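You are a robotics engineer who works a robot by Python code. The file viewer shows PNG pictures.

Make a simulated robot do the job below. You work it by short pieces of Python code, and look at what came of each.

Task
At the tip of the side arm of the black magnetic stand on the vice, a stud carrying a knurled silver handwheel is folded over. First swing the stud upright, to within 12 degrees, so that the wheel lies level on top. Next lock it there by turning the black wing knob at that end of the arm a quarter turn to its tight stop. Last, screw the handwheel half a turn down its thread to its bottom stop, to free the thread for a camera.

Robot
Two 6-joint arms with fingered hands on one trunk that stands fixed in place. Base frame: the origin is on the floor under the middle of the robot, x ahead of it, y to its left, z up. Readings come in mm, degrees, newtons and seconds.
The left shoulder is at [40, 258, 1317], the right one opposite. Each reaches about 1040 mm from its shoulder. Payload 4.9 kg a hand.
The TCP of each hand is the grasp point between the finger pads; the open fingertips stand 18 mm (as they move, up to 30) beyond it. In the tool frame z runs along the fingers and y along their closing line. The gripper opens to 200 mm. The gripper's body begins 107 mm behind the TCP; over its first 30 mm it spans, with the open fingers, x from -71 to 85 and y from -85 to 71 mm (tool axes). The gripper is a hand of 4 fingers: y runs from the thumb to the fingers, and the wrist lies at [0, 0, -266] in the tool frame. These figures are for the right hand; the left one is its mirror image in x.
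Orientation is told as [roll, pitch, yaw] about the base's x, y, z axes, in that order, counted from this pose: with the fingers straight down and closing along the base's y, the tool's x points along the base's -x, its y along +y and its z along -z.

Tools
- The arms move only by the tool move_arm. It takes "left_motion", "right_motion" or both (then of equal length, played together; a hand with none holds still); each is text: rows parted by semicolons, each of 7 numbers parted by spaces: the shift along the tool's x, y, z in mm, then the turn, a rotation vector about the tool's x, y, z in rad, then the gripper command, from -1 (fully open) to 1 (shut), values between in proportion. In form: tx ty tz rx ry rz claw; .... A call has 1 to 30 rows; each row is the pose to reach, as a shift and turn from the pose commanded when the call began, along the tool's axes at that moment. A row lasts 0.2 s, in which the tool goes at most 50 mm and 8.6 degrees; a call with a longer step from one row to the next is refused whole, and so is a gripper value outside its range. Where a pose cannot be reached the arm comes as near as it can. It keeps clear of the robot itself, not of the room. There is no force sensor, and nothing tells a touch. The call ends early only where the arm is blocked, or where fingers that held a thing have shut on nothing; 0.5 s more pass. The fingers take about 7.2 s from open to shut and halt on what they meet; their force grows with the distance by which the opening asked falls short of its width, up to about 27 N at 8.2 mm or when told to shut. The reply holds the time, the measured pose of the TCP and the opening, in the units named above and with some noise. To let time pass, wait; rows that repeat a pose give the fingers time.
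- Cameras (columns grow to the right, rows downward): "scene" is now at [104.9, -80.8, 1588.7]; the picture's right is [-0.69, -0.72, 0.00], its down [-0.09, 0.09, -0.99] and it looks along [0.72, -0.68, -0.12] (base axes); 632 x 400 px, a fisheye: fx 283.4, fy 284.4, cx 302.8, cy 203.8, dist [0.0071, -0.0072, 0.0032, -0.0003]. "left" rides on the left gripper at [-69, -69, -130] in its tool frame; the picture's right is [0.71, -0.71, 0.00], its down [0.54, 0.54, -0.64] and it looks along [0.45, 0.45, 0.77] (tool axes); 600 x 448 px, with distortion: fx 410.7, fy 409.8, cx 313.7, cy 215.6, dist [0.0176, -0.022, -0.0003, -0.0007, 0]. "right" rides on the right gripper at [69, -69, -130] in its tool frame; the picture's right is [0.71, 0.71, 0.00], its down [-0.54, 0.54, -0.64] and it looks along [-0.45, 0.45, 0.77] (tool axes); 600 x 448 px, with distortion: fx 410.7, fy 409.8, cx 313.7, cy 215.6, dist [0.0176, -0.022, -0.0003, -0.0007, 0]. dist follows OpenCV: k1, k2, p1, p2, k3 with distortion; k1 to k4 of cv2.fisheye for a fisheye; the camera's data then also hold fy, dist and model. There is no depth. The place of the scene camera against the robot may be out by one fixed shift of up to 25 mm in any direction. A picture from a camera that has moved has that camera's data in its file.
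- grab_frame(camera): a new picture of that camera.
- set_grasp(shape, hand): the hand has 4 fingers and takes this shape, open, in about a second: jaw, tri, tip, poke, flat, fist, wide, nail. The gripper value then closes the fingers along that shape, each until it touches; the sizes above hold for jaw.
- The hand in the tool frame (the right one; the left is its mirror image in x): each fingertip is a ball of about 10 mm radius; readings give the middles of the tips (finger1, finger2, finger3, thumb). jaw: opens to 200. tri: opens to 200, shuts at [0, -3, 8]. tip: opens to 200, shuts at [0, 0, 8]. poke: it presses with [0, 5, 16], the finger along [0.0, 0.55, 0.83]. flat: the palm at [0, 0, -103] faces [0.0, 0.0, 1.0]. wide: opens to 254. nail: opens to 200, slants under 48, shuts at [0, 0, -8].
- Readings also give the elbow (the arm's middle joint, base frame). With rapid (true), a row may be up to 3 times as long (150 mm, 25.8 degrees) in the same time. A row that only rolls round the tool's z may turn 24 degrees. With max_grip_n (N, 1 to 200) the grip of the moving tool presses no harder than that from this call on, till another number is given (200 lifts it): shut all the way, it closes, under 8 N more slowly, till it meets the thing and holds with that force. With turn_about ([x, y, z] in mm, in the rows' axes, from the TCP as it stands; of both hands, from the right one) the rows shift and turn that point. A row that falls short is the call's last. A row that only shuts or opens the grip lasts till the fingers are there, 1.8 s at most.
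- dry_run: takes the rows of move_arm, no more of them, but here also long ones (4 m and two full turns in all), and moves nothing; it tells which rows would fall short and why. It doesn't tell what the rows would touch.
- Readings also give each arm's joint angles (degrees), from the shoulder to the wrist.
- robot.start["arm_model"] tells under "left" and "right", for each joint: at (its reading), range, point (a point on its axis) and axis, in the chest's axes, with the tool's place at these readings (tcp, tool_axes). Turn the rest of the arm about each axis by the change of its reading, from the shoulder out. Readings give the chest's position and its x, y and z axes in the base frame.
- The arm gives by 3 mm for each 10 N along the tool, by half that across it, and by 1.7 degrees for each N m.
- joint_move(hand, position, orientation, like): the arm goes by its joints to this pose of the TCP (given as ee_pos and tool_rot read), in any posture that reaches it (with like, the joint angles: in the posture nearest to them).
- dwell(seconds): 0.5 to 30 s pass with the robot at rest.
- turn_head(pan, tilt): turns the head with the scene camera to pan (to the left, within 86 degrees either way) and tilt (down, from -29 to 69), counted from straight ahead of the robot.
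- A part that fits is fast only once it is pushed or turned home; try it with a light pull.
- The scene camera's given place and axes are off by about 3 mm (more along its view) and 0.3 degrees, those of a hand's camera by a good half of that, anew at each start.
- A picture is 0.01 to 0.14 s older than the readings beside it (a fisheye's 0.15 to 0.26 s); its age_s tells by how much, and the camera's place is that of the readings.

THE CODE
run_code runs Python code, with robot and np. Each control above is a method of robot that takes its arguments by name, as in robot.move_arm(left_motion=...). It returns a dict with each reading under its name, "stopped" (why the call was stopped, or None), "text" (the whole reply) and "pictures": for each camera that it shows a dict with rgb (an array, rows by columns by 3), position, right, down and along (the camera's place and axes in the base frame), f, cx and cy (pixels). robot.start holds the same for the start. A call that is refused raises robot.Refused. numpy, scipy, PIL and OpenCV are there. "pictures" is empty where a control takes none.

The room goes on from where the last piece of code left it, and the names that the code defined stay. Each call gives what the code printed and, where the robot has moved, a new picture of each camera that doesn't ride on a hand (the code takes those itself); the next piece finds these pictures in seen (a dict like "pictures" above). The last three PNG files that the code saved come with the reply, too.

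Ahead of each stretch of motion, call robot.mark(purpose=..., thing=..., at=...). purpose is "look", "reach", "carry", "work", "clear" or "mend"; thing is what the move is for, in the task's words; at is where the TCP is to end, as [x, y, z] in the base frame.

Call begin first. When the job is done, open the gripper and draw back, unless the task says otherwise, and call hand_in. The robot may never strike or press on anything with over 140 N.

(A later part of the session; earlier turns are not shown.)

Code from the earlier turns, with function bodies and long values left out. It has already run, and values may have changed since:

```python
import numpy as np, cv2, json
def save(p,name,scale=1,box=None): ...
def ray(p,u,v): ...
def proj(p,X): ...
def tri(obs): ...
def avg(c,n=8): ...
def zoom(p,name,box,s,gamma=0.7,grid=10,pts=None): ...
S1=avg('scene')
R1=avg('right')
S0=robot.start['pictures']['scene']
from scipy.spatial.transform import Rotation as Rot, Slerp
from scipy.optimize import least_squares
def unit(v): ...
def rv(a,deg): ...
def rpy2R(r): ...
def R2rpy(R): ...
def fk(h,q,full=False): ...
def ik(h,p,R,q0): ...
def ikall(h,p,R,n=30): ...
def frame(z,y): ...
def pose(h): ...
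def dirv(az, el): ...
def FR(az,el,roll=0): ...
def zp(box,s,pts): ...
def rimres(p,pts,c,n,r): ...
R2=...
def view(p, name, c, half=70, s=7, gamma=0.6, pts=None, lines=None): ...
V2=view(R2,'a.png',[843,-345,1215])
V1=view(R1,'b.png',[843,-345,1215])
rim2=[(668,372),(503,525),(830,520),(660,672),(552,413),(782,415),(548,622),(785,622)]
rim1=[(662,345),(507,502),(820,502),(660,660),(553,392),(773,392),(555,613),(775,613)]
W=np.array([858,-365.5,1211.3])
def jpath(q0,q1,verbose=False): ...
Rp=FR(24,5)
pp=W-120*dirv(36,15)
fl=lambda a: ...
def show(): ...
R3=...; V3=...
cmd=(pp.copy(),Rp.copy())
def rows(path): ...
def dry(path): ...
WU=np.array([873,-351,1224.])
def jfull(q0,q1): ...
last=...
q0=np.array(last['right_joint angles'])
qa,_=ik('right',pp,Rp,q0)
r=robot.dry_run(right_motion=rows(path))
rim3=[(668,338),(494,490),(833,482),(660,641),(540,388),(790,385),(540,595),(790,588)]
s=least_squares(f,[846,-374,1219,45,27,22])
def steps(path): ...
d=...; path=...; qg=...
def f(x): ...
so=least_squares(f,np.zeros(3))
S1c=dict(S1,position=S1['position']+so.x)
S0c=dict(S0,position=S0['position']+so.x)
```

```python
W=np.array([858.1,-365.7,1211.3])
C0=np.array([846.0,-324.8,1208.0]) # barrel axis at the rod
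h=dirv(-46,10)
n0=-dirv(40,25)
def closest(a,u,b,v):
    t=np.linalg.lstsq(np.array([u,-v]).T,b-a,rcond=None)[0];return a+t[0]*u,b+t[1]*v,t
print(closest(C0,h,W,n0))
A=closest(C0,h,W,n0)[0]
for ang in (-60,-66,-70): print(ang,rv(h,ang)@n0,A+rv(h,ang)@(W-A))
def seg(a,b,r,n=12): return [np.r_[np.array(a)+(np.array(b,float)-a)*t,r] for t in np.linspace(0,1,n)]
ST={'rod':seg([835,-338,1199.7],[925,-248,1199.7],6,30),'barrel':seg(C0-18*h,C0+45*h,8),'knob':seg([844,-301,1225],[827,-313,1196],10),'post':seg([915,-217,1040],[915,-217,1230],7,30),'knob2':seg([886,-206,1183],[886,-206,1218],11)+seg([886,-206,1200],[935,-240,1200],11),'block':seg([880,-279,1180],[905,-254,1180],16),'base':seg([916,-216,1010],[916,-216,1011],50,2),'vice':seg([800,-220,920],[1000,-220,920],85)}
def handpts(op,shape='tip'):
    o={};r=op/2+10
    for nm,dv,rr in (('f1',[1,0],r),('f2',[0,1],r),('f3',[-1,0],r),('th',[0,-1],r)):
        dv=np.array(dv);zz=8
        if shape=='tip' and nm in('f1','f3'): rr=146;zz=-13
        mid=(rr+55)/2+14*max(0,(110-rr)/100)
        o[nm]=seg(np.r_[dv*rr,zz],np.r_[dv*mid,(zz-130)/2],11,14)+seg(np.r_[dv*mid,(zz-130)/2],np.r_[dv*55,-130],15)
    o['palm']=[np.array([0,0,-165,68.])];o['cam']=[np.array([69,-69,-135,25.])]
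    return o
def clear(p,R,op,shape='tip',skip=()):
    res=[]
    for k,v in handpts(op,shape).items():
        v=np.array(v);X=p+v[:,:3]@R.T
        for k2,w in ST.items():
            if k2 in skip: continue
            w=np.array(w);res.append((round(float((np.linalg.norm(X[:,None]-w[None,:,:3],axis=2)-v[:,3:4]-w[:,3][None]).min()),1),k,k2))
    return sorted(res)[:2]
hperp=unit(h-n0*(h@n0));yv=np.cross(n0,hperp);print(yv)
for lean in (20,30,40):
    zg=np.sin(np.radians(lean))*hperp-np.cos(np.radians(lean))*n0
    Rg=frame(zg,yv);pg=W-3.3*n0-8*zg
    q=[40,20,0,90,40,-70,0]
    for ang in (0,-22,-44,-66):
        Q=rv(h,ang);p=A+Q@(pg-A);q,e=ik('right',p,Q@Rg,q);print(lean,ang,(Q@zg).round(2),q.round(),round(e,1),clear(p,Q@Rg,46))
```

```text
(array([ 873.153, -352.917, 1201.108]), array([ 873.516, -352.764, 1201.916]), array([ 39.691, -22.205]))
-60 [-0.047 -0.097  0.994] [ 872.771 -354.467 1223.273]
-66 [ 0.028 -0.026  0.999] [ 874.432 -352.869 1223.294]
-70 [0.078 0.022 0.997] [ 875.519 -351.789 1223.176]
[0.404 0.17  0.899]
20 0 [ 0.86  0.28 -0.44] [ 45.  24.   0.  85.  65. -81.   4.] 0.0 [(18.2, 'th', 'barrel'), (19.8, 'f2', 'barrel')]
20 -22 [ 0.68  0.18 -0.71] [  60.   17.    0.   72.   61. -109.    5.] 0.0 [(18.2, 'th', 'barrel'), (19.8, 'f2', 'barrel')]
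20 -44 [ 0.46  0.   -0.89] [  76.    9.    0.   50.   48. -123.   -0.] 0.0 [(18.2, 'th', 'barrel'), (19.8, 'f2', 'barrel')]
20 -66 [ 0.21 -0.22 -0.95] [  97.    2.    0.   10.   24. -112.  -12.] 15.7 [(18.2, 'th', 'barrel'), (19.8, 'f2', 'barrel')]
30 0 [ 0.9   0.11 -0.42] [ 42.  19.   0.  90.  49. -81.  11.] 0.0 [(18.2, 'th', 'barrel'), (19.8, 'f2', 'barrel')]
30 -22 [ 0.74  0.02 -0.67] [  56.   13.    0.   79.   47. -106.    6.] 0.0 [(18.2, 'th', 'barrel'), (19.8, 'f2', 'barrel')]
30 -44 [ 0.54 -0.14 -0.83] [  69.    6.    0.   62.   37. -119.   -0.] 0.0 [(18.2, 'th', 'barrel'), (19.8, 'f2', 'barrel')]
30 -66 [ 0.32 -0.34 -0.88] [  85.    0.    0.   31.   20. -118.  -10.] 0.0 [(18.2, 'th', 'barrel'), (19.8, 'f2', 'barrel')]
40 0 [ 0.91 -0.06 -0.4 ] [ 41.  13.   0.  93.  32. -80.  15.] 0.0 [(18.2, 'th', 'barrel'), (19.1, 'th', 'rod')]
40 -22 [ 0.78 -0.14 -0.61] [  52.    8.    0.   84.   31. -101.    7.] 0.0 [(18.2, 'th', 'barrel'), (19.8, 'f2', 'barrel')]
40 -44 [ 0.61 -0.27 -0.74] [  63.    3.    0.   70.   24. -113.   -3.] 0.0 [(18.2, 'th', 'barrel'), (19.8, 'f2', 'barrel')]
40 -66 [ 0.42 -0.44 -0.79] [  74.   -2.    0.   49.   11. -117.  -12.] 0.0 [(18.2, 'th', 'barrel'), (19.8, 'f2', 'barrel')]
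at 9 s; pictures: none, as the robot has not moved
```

```python
lean=40;zg=np.sin(np.radians(lean))*hperp-np.cos(np.radians(lean))*n0;Rg=frame(zg,yv);pg=W-3.3*n0-8*zg
Q=rv(h,-66);pe,Re=A+Q@(pg-A),Q@Rg
qg,e=ik('right',pg-75*zg,Rg,[40,20,0,90,40,-70,0]);print(qg,e)
def mk(n,dq):
    ss=np.linspace(0,1,400);PS=[fk('right',qa+(qg-qa)*s+4*s*(1-s)*np.array(dq)) for s in ss]
    L=np.r_[0,np.cumsum([max(np.linalg.norm(PS[i+1][0]-PS[i][0])/50,np.degrees(Rot.from_matrix(PS[i][1].T@PS[i+1][1]).magnitude())/8.6,0.035) for i in range(399)])]
    si=np.interp(np.linspace(0,L[-1],n+1)[1:],L,ss)
    return [fk('right',qa+(qg-qa)*s+4*s*(1-s)*np.array(dq))+(min(0.2,-1+0.055*(i+1)),) for i,s in enumerate(si)]
for dq in ([0,0,0,0,0,0,0],[-5,0,0,10,0,0,0],[-5,0,0,10,10,10,0],[-10,0,0,10,10,-10,0]):
  for n in (22,24):
    path=mk(n,dq)
    print(dq,n,steps(path),min(clear(p,R,100*(1-g))[0] for p,R,g in path),dry(path+[(pg,Rg,0),(pe,Re,0),(WU,FR(43,50),0)]).split('\n')[0])
  print(np.array([p for p,R,g in path[1::2]]).round().T)
```

```text
[ 36.596  16.854   0.    107.401  38.679 -92.282  23.634] 3.593992143326713e-13
[0, 0, 0, 0, 0, 0, 0] 22 (np.float64(30.5), np.float64(4.3)) (53.1, 'th', 'rod') every row is in reach
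[0, 0, 0, 0, 0, 0, 0] 24 (np.float64(28.0), np.float64(4.0)) (53.1, 'th', 'rod') every row is in reach
[[ 749.  736.  726.  720.  721.  726.  736.  749.  763.  775.  783.  784.]
 [-478. -513. -537. -550. -553. -546. -530. -506. -476. -440. -400. -358.]
 [1237. 1225. 1209. 1191. 1175. 1162. 1154. 1154. 1163. 1181. 1208. 1243.]]
[-5, 0, 0, 10, 0, 0, 0] 22 (np.float64(28.4), np.float64(5.1)) (53.1, 'th', 'rod') every row is in reach
[-5, 0, 0, 10, 0, 0, 0] 24 (np.float64(26.2), np.float64(4.7)) (53.1, 'th', 'rod') every row is in reach
[[ 735.  712.  696.  688.  688.  694.  706.  721.  738.  755.  772.  784.]
 [-449. -454. -454. -450. -444. -439. -434. -428. -420. -407. -387. -358.]
 [1205. 1176. 1155. 1142. 1136. 1137. 1143. 1155. 1170. 1190. 1214. 1243.]]
[-5, 0, 0, 10, 10, 10, 0] 22 (np.float64(18.6), np.float64(5.6)) (53.1, 'th', 'rod') right hand would fall short: row 20, 21, 22, 23, 24, 25 (row 20: joint 2 at its end (1 is at the shoulder); short by 15.0 mm and 5.0 degrees; another posture of the arm reaches the last pose)
[-5, 0, 0, 10, 10, 10, 0] 24 (np.float64(17.1), np.float64(5.1)) (53.1, 'th', 'rod') right hand would fall short: row 21, 22, 23, 24, 25, 26, 27 (row 21: joint 2 at its end (1 is at the shoulder); short by 5.0 mm and 1.0 degrees; another posture of the arm reaches the last pose)
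[[ 743.  723.  705.  695.  691.  694.  703.  718.  737.  757.  774.  784.]
 [-449. -456. -453. -443. -430. -415. -402. -391. -382. -375. -368. -358.]
 [1223. 1205. 1189. 1178. 1172. 1171. 1174. 1180. 1191. 1204. 1221. 1243.]]
[-10, 0, 0, 10, 10, -10, 0] 22 (np.float64(33.3), np.float64(5.7)) (39.0, 'f2', 'rod') every row is in reach
[-10, 0, 0, 10, 10, -10, 0] 24 (np.float64(30.6), np.float64(5.3)) (39.6, 'f2', 'rod') every row is in reach
[[ 740.  712.  684.  664.  654.  656.  667.  687.  713.  740.  766.  784.]
 [-454. -465. -467. -461. -452. -441. -430. -420. -409. -396. -379. -358.]
 [1190. 1140. 1096. 1065. 1048. 1043. 1049. 1067. 1096. 1137. 1189. 1243.]]
at 9 s; pictures: scene
```

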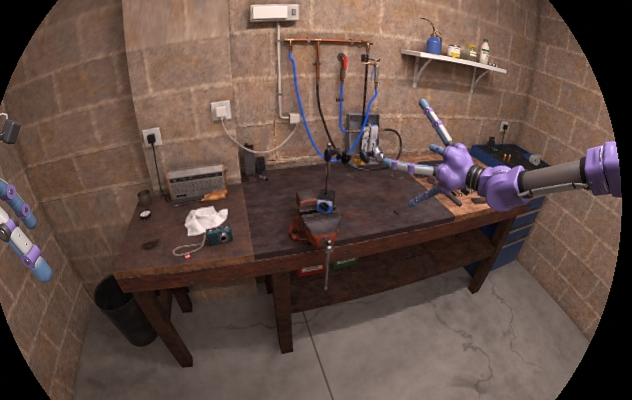

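```python
def go(path,**kw):
    global last,cmd
    last=robot.move_arm(right_motion=rows(path),**kw)
    cmd=(np.array(path[-1][0]),np.array(path[-1][1]))
    p,R=pose('right')
    print('err',(p-cmd[0]).round(1),np.degrees(Rot.from_matrix(cmd[1].T@R).as_rotvec()).round(1));show()
    extra=[l for l in last['text'].split('\n') if not l.startswith(('t:','left_','right_','chest','head'))]
    if extra: print(extra)
path=mk(22,[0,0,0,3,0,0,0])
t=dry(path+[(pg,Rg,0),(pe,Re,0),(WU,FR(43,50),0)]);print(t)
if t.startswith('every'):
    robot.mark(purpose="reach", thing="knurled silver handwheel on the folded stud", at=fl(path[-1][0]))
    go(path)
    R4=avg('right');save(R4,'a.png',2);V4=view(R4,'b.png',[855,-340,1208])
```

```text
every row is in reach
right fingertips at the last pose, as now bent (base frame): [[785.0, -433.0, 1140.0], [802.0, -268.0, 1218.0], [949.0, -280.0, 1328.0], [952.0, -428.0, 1218.0]]
err [ 0.7 -0.2  0.3] [-0.1  0.   0.2]
{'t': 13.8, 'stopped': None, 'right_ee_pos': [785.2, -358.6, 1243.3], 'right_tool_rot': [66.2, -10.3, -89.5], 'right_opening': 76.7, 'right_fingertips': [[145.9, 0.0, -11.9], [-0.4, 44.2, 6.8], [-145.3, -0.6, -12.0], [-0.3, -46.6, 6.7]], 'right_joint angles': [36.7, 16.9, 0.0, 107.3, 38.6, -92.1, 23.7]}
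["right joints allow a turn about the tool's z of: [140.0, -190.0]"]
at 14 s; pictures: scene, a.png, b.png
```

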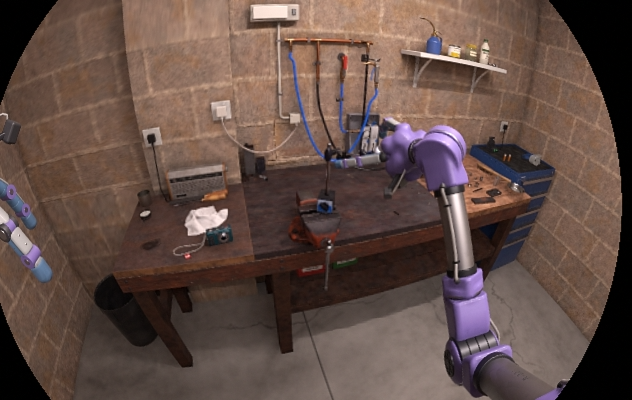

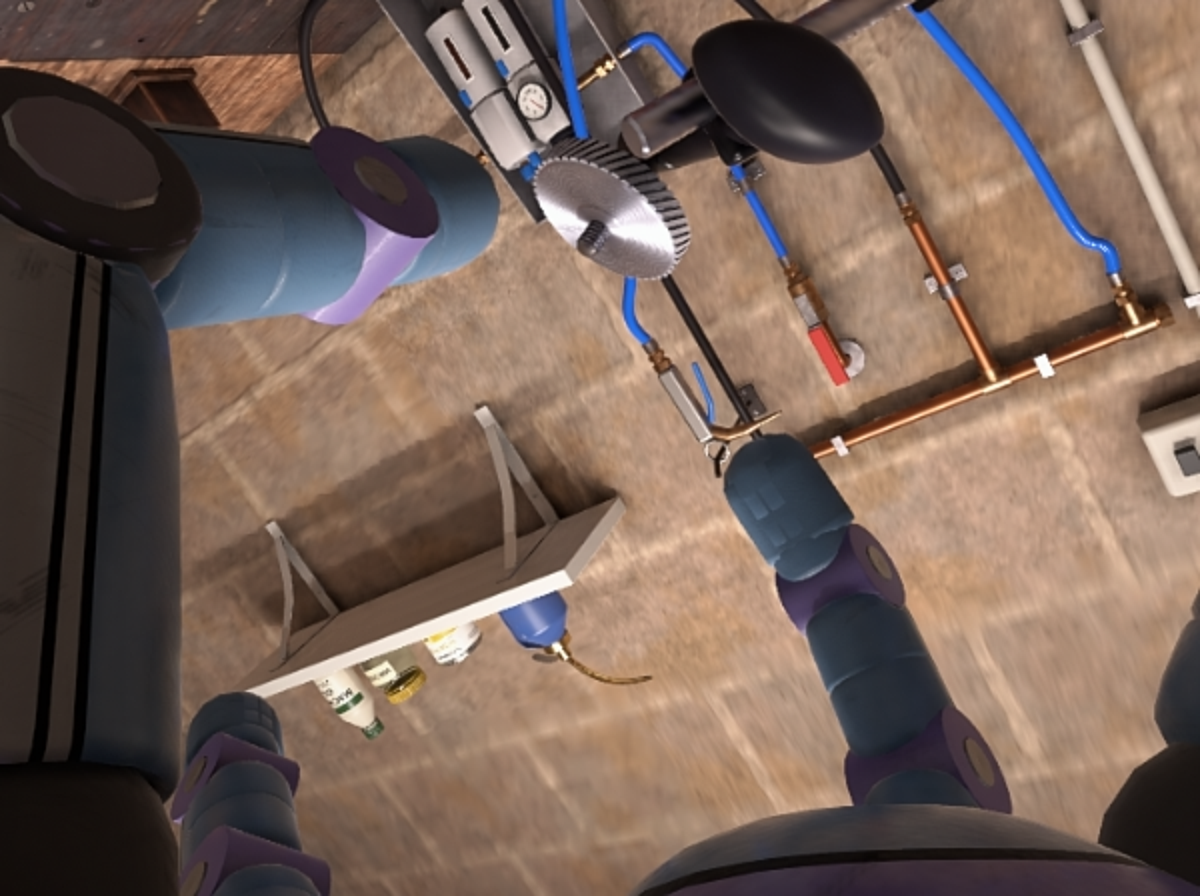

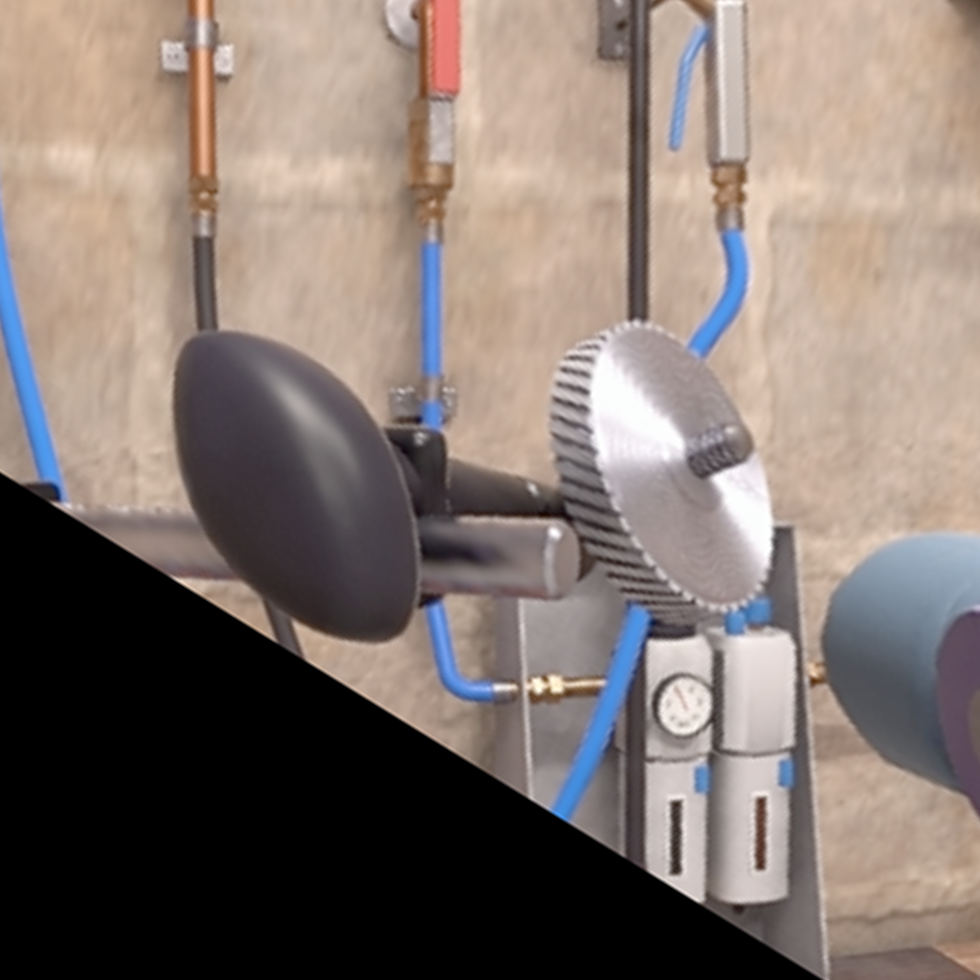

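```python
for n,a,b,c,d in [('studtip',(659,505),(677,503),(655,460),(742,442)),('wheelc',(666,522),(664,502),(664,484),(688,461)),('rodend',(412,602),(428,601),(398,571),(568,558)),('clamp top',(425,485),(393,443),(415,472),(430,435)),('knob',(278,522),(238,476),(268,518),(297,486))]:
    print(n,tri([(V2,*a),(V1,*b),(V3,*c),(V4,*d)]))
rim4=[(636,320),(591,405),(600,462),(628,528),(675,588),(727,611),(765,582),(775,530),(752,440),(700,358),(606,338)]
def f(x):
    n=-dirv(x[3],x[4])
    return np.r_[rimres(V2,rim2,x[:3],n,x[5]),.6*np.array(rimres(V1,rim1,x[:3],n,x[5])),rimres(V3,rim3,x[:3],n,x[5]),.7*np.array(rimres(V4,rim4,x[:3],n,x[5]))]
s=least_squares(f,[858,-366,1211,41,25,22]);print(s.x,s.cost)
W=s.x[:3];n0=-dirv(*s.x[3:5]);WR=s.x[5]
def circ(c,n,r):
    a=unit(np.cross(n,[.3,.2,.1]));b=np.cross(n,a);t=np.linspace(0,2*np.pi,60);return c+r*(np.cos(t)[:,None]*a+np.sin(t)[:,None]*b)
print(closest(C0,h,W,n0))
L=[circ(W,n0,WR),circ(W-7*n0,n0,WR),np.array([C0-35*h,C0+50*h]),np.array([W+10*n0,W-25*n0]),circ(C0+25*h,h,7.5),circ(C0-12*h,h,7.5)]
view(R4,'a.png',[855,-340,1208],lines=L);view(R3,'b.png',[850,-340,1212],lines=L);_=view(R1,'c.png',[843,-345,1215],lines=L)
```

```text
studtip (array([ 848.625, -373.635, 1214.714]), [1.0, 2.9, 1.4, 1.8])
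wheelc (array([ 855.14 , -368.45 , 1211.729]), [0.8, 2.1, 1.0, 1.3])
rodend (array([ 830.223, -343.38 , 1200.519]), [0.9, 2.3, 1.0, 1.4])
clamp top (array([ 845.07 , -328.534, 1215.935]), [0.9, 1.6, 0.8, 1.0])
knob (array([ 832.78 , -309.169, 1210.214]), [1.4, 2.5, 1.2, 1.4])
[ 854.441 -369.099 1211.642   40.219   22.095   22.465] 7.506613140057485
(array([ 873.296, -353.066, 1201.071]), array([ 873.479, -353.   , 1201.52 ]), array([ 39.901, -26.908]))
at 14 s; pictures: a.png, b.png, c.png
```

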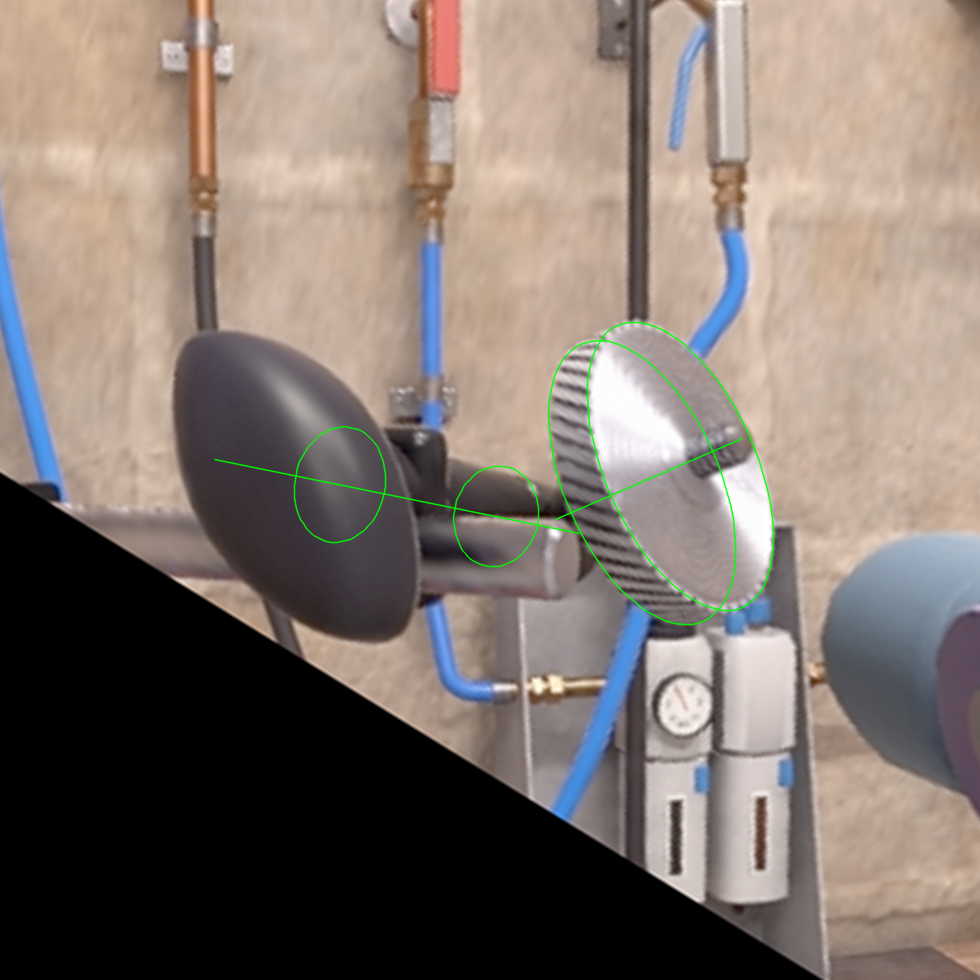

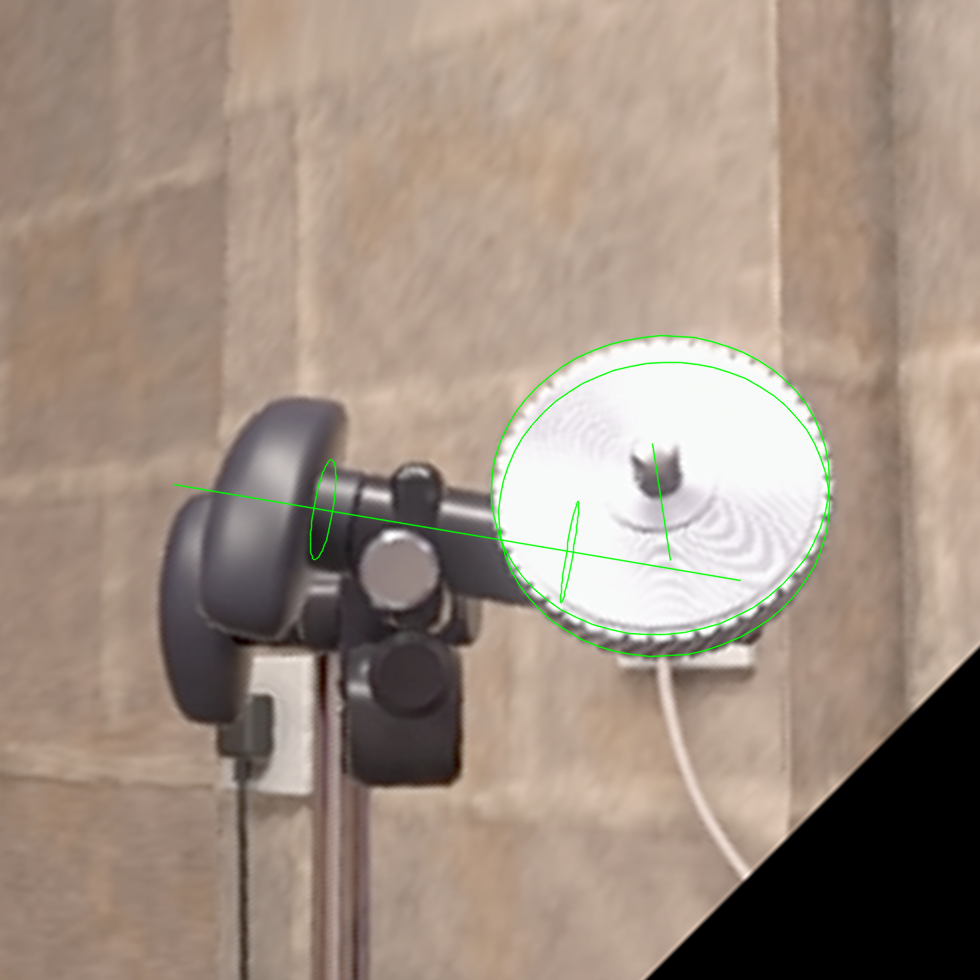

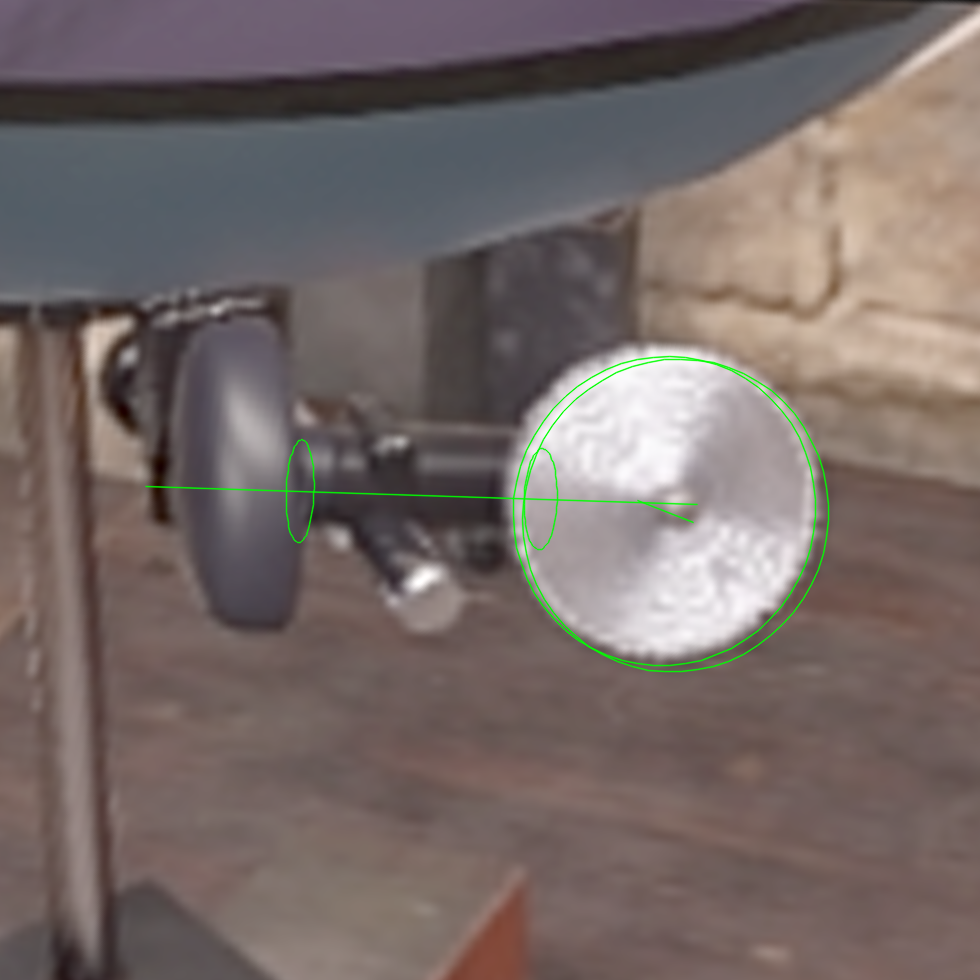

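```python
Z4=view(R4,'a.png',[860,-335,1205],30,16,0.45);Z3=view(R3,'b.png',[848,-324,1207],30,16,0.45);Z1=view(R1,'c.png',[848,-324,1207],30,16,0.5)
```

```text
at 14 s; pictures: a.png, b.png, c.png
```

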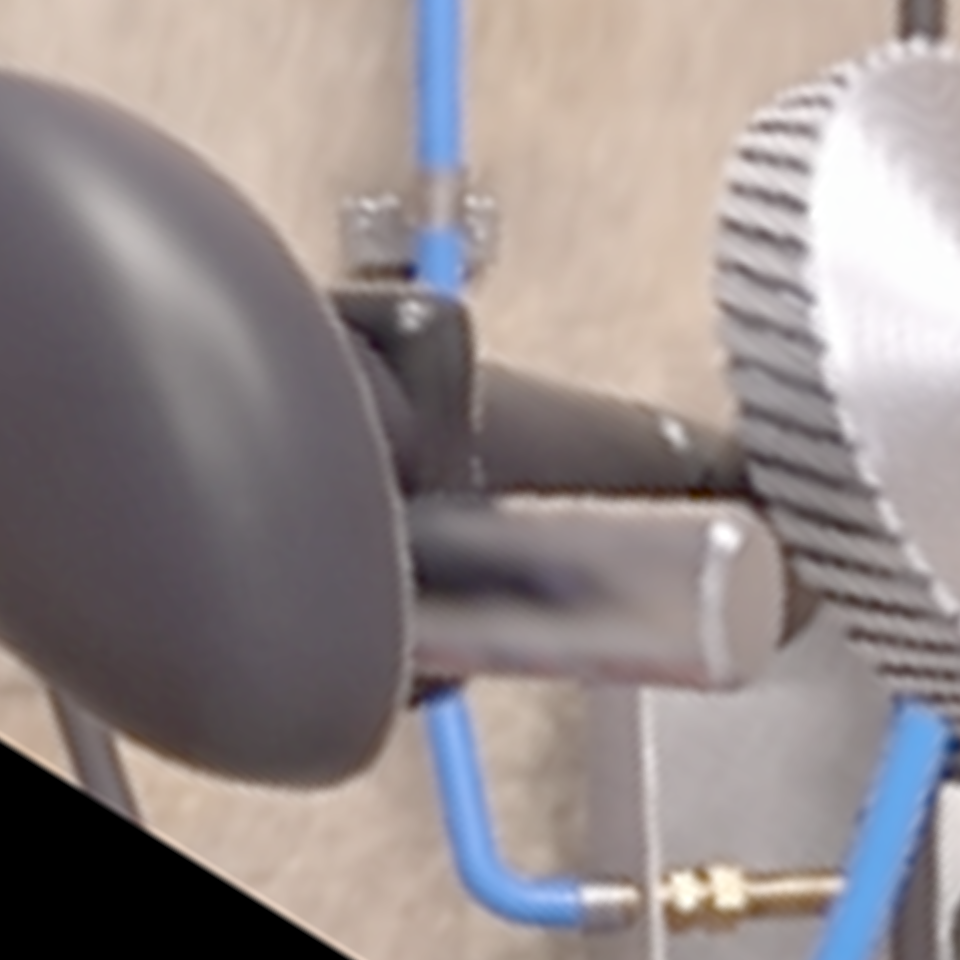

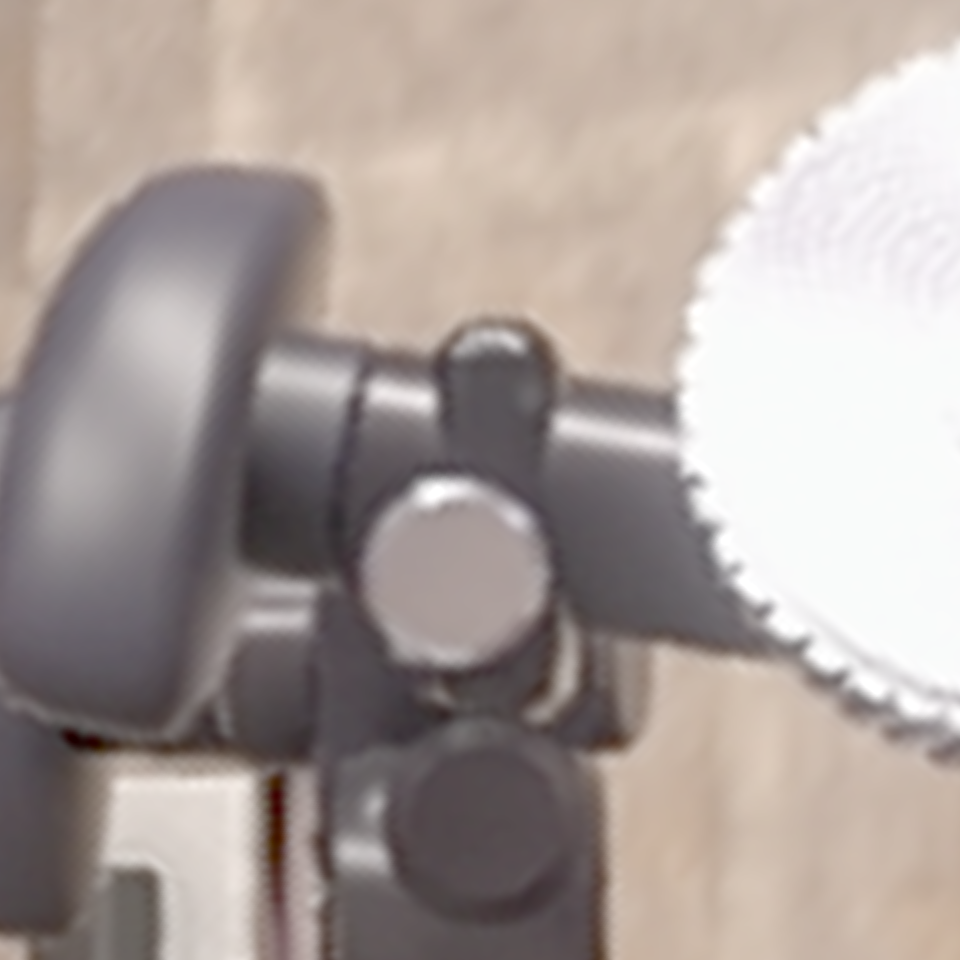

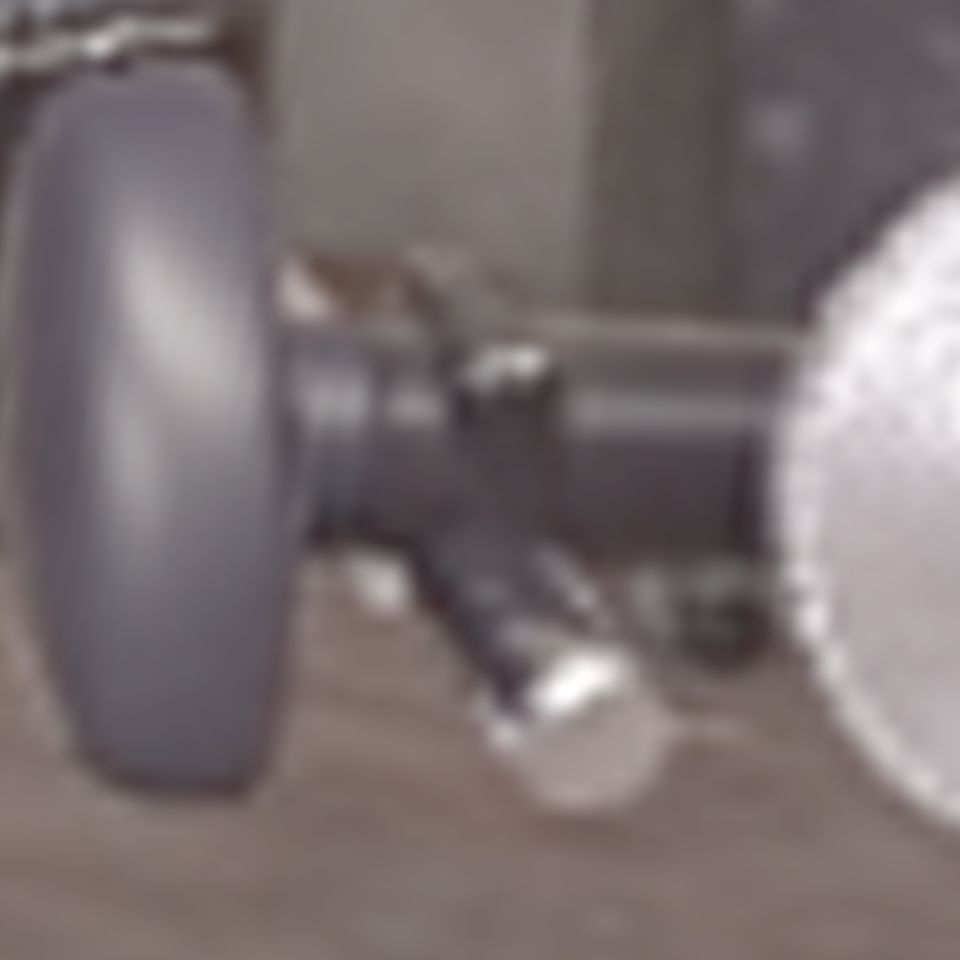

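```python
sil=[(Z4,[(490,362),(570,386),(650,405),(730,432)],1),(Z3,[(290,332),(350,342),(400,352),(580,380),(660,391),(270,572),(320,578),(660,640),(760,658)],1),(V2,[(345,476),(480,500),(340,577),(490,605)],1)]
sil1=[(560,325),(780,340),(620,558),(750,565),(330,322),(330,545)]
KC=tri([(V2,278,522),(V3,268,518),(V4,297,486)]);print(KC);KC=KC[0]
print('rodend',tri([(V2,412,602),(V3,398,571),(V4,568,558)]))
def f(x,wk=1):
    c=np.array([847,-324,0])+x[0]*dirv(45,0)+[0,0,x[1]];hh=dirv(x[2],x[3]);o=[]
    for p,pts,w in sil:
        for u,v in pts:
            a,d=ray(p,u,v);o.append(w*(abs((a-c)@unit(np.cross(d,hh)))-x[4]))
    for u,v in sil1:
        a,d=ray(Z1,u+10,v+27);o.append(.7*(abs((a-c)@unit(np.cross(d,hh)))-x[4]))
    return np.r_[o,wk*np.cross(KC-c,hh)]
for wk in (0,1):
    s=least_squares(f,[0,1207,-44,10,7.5],args=(wk,));x=s.x;print(x,s.fun.round(1))
    c=np.array([847,-324,0])+x[0]*dirv(45,0)+[0,0,x[1]];hh=dirv(x[2],x[3]);print(c,closest(c,hh,W,n0),hh@n0,hh[2])
```

```text
(array([ 831.442, -310.316, 1209.481]), [0.6, 0.8, 0.8])
rodend (array([ 829.459, -344.615, 1199.996]), [0.5, 0.5, 0.7])
[   2.7   1206.854  -46.581    9.289    7.62 ] [ 0.7  0.4  0.3 -0.3  0.2  0.1 -0.  -0.1 -0.  -0.2 -0.3  0.2  0.3 -0.3 -0.5  0.4  0.7  0.  -0.2 -0.5 -0.4 -0.3 -0.6 -0.  -0.   0. ]
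[ 848.909 -322.091 1206.854] (array([ 876.098, -350.823, 1200.384]), array([ 876.014, -350.856, 1200.172]), array([ 40.083, -30.491])) -0.11175270839626246 -0.16141346957311456
[   0.962 1206.87   -40.149    8.827    7.603] [ 0.6  0.4  0.4 -0.1  0.  -0.  -0.2 -0.2 -0.2 -0.2 -0.3  0.3  0.5 -0.  -0.5  0.   0.8  0.3 -0.5 -0.6 -0.2  0.5 -1.5 -0.3 -0.5  0.5]
[ 847.68 -323.32 1206.87] (array([ 878.263, -349.117, 1200.657]), array([ 877.747, -349.39 , 1199.251]), array([ 40.49 , -32.941])) -0.21091699928052973 -0.15345276338516747
at 14 s; pictures: none, as the robot has not moved
```

```python
A=np.array([876.3,-350.6,1200.3]);h=dirv(-44,9);C0=A-40*h
for ang in (-66,-69,-72): print(ang,rv(h,ang)@n0,A+rv(h,ang)@(W-A))
ST['rod']=seg([833,-340,1200],[915,-238,1200],6,30);ST['barrel']=seg(C0-18*h,C0+45*h,8)+seg(C0+[-4,-5,6],C0+[4,5,6],4,4);ST['knob']=seg([838,-303,1221],[826,-316,1198],13)
hperp=unit(h-n0*(h@n0));yv=np.cross(n0,hperp)
lean=40;zg=np.sin(np.radians(lean))*hperp-np.cos(np.radians(lean))*n0;Rg=frame(zg,yv);pg=W-3.5*n0-7*zg+0.8*yv
def interp(a,b,n,g0,g1,ease=True):
    sl=Slerp([0,1],Rot.from_matrix([a[1],b[1]]));o=[]
    for t in np.linspace(0,1,n+1)[1:]:
        s=t*t*(3-2*t) if ease else t
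        o.append((a[0]+(b[0]-a[0])*s,sl(s).as_matrix(),g0+(g1-g0)*t))
    return o
path=interp(cmd,(pg,Rg),7,0.2,0.3);print(min(clear(p,R,70)[0] for p,R,g in path))
robot.mark(purpose="reach", thing="knurled silver handwheel on the folded stud", at=fl(pg))
go(path)
def tips():
    p,R=pose('right');return p+np.array(last['right_fingertips'])@R.T
def tipc(P): return [circ(t,unit(t-P['position']),10) for t in tips() if unit(t-P['position'])@P['along']>.8]
R5=avg('right');save(R5,'a.png',2);V5=view(R5,'b.png',W,60,8,lines=[circ(W,n0,WR),circ(W-7*n0,n0,WR),tips()[[1,3]]]+tipc(R5))
```

```text
-66 [-0.03  -0.039  0.999] [ 875.218 -352.009 1231.049]
-69 [ 0.006 -0.002  1.   ] [ 876.33  -350.868 1231.099]
-72 [0.042 0.036 0.998] [ 877.434 -349.718 1231.067]
(23.5, 'th', 'rod')
err [ 0.9 -0.5 -0.9] [ 0.  -0.1 -0.1]
{'t': 15.7, 'stopped': None, 'right_ee_pos': [851.6, -367.1, 1212.6], 'right_tool_rot': [69.0, -9.6, -89.3], 'right_opening': 70.9, 'right_fingertips': [[145.0, 0.2, -12.8], [-0.7, 44.7, 8.3], [-144.9, -0.3, -13.0], [0.3, -45.8, 7.8]], 'right_joint angles': [38.9, 14.8, 0.0, 94.6, 32.3, -75.7, 14.6]}
["right joints allow a turn about the tool's z of: [150.0, -180.0]"]
at 16 s; pictures: scene, a.png, b.png
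```

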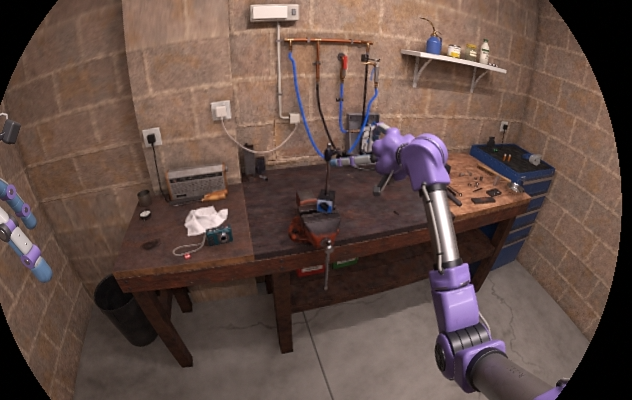

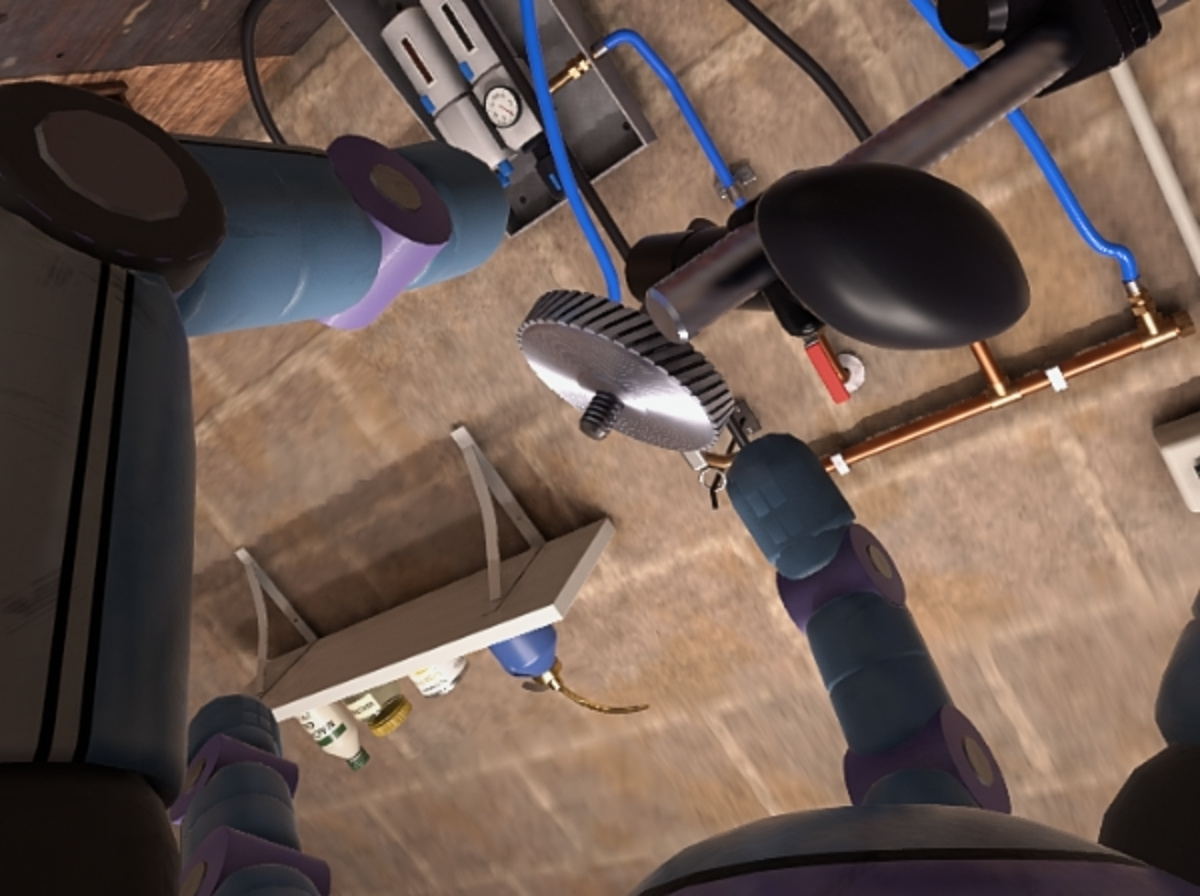

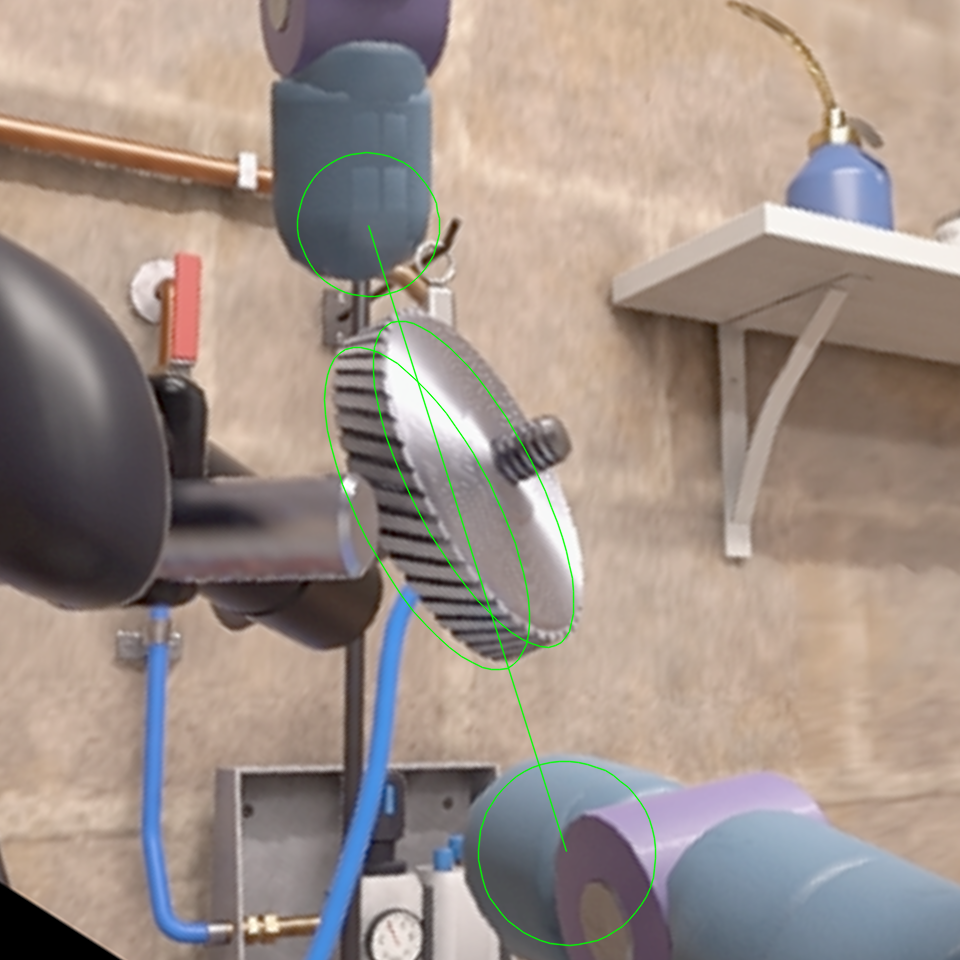

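```python
CR=np.array([[.7071,.7071,0],[-.5417,.5417,-.6428],[-.4545,.4545,.766]]) # camera axes in tool
def toolR(P): return np.array([P['right'],P['down'],P['along']]).T@CR
def corr(V,P,x,e=np.zeros(6)):
    T=toolR(P);Q=Rot.from_rotvec(T@np.radians(x[3:6])+np.radians(e[3:])).as_matrix()
    return dict(V,position=V['position']+T@x[:3]+e[:3],right=Q@V['right'],down=Q@V['down'],along=Q@V['along'])
rim5=[(408,312),(387,360),(405,450),(445,535),(497,610),(550,642),(584,590),(566,505),(480,365)]
def rimpx(p,pts,c,n,r):
    a=unit(np.cross(n,[.3,.2,.1]));b=np.cross(n,a);t=np.linspace(0,2*np.pi,181)
    uv=proj(p,c+r*(np.cos(t)[:,None]*a+np.sin(t)[:,None]*b));o=[]
    for q in np.array(pts,float):
        i=np.argmin(np.linalg.norm((uv[1:]+uv[:-1])/2-q,axis=1));d=unit(uv[i+1]-uv[i]);w=q-uv[i];o.append(d[0]*w[1]-d[1]*w[0])
    return np.array(o)
views=[(V1,R1,rim1,(428,601),(238,476),4),(V2,R2,rim2,(412,602),(278,522),3),(V3,R3,rim3,(398,571),(268,518),3),(V4,R4,rim4,(566,558),(297,486),2),(V5,R5,rim5,(360,526),None,2)]
T5=tips();tp=proj(V5,T5[[1,3]])+np.array([[-15,-13],[-13,-5]])
def f(x):
    o=[x[:3]/1.8,x[3:6]/.17]
    for i,(V,P,rim,re,kc,sg) in enumerate(views):
        e=x[18+6*i:24+6*i];v=corr(V,P,x,e)
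        o+=[e[:3]/.5,e[3:]/.12,rimpx(v,rim,x[6:9],-dirv(x[9],x[10]),x[11])/sg,(proj(v,x[12:15])[0]-re)/sg]
        if kc: o.append((proj(v,x[15:18])[0]-kc)/10)
    o.append((proj(corr(V5,R5,x),T5[[1,3]])-tp).ravel()/6)
    return np.concatenate(o)
s=least_squares(f,np.r_[np.zeros(6),W,40,22,22.5,830,-344,1200,KC,np.zeros(30)]);x=s.x;print(x[:18],s.cost);print(x[18:].reshape(5,6))
XC=x[:6].copy();W2=x[6:9];n2=-dirv(x[9],x[10])
p,R=pose('right');print('rim centre in tool',R.T@(W2-3.5*n2-p),'n',R.T@n2)
```

```text
[  -1.586    0.044    0.919    0.07     0.067    0.12   853.675 -370.822 1211.95    40.054   21.253   22.276  829.283 -345.838 1201.074  831.774 -312.135
 1210.544] 23.149841701842867
[[ 0.045 -0.103 -0.159 -0.067  0.053 -0.042]
 [-0.117 -0.204 -0.282 -0.027  0.076 -0.03 ]
 [-0.151  0.192 -0.054 -0.001  0.02   0.058]
 [-0.082 -0.107  0.393 -0.039 -0.091 -0.054]
 [ 0.305  0.223  0.102 -0.053 -0.017  0.078]]
rim centre in tool [-1.335 -0.396  5.027] n [-0.643 -0.017 -0.766]
at 16 s; pictures: none, as the robot has not moved
```

```python
W=W2.copy();n0=n2.copy();WR=22.3;A=A+[-0.4,-1.6,0.6];C0=A-40*h;KC=x[15:18].copy()
def shot(n=6):
    P=avg('right',n);return corr(P,P,XC)
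pg2=cmd[0]+Rg@np.array([-1.3,0,-1.0])
robot.mark(purpose="reach", thing="knurled silver handwheel on the folded stud", at=fl(pg2))
go([(pg2,Rg,0.36),(pg2,Rg,1)],max_grip_n=18)
R6=shot();save(R6,'a.png',2);V6=view(R6,'b.png',W,60,8,lines=[circ(W,n0,WR),circ(W-7*n0,n0,WR),tips()[[1,3]],circ(A,h,7.6),circ(A+8*h,h,7.6),circ(A-15*h,h,7.6)]+tipc(R6))
```

```text
err [ 2.5 -0.5 -1. ] [ 0.1 -0.1 -0.2]
{'t': 18.0, 'stopped': None, 'right_ee_pos': [852.2, -368.3, 1213.1], 'right_tool_rot': [68.9, -9.7, -89.3], 'right_opening': 36.4, 'right_fingertips': [[133.5, 0.4, -2.9], [0.3, 26.5, 7.7], [-132.7, -0.9, -4.0], [-0.4, -28.0, 7.5]], 'right_joint angles': [39.0, 15.0, 0.0, 94.5, 32.5, -75.7, 14.6]}
["right joints allow a turn about the tool's z of: [150.0, -180.0]"]
at 18 s; pictures: scene, a.png, b.png
```

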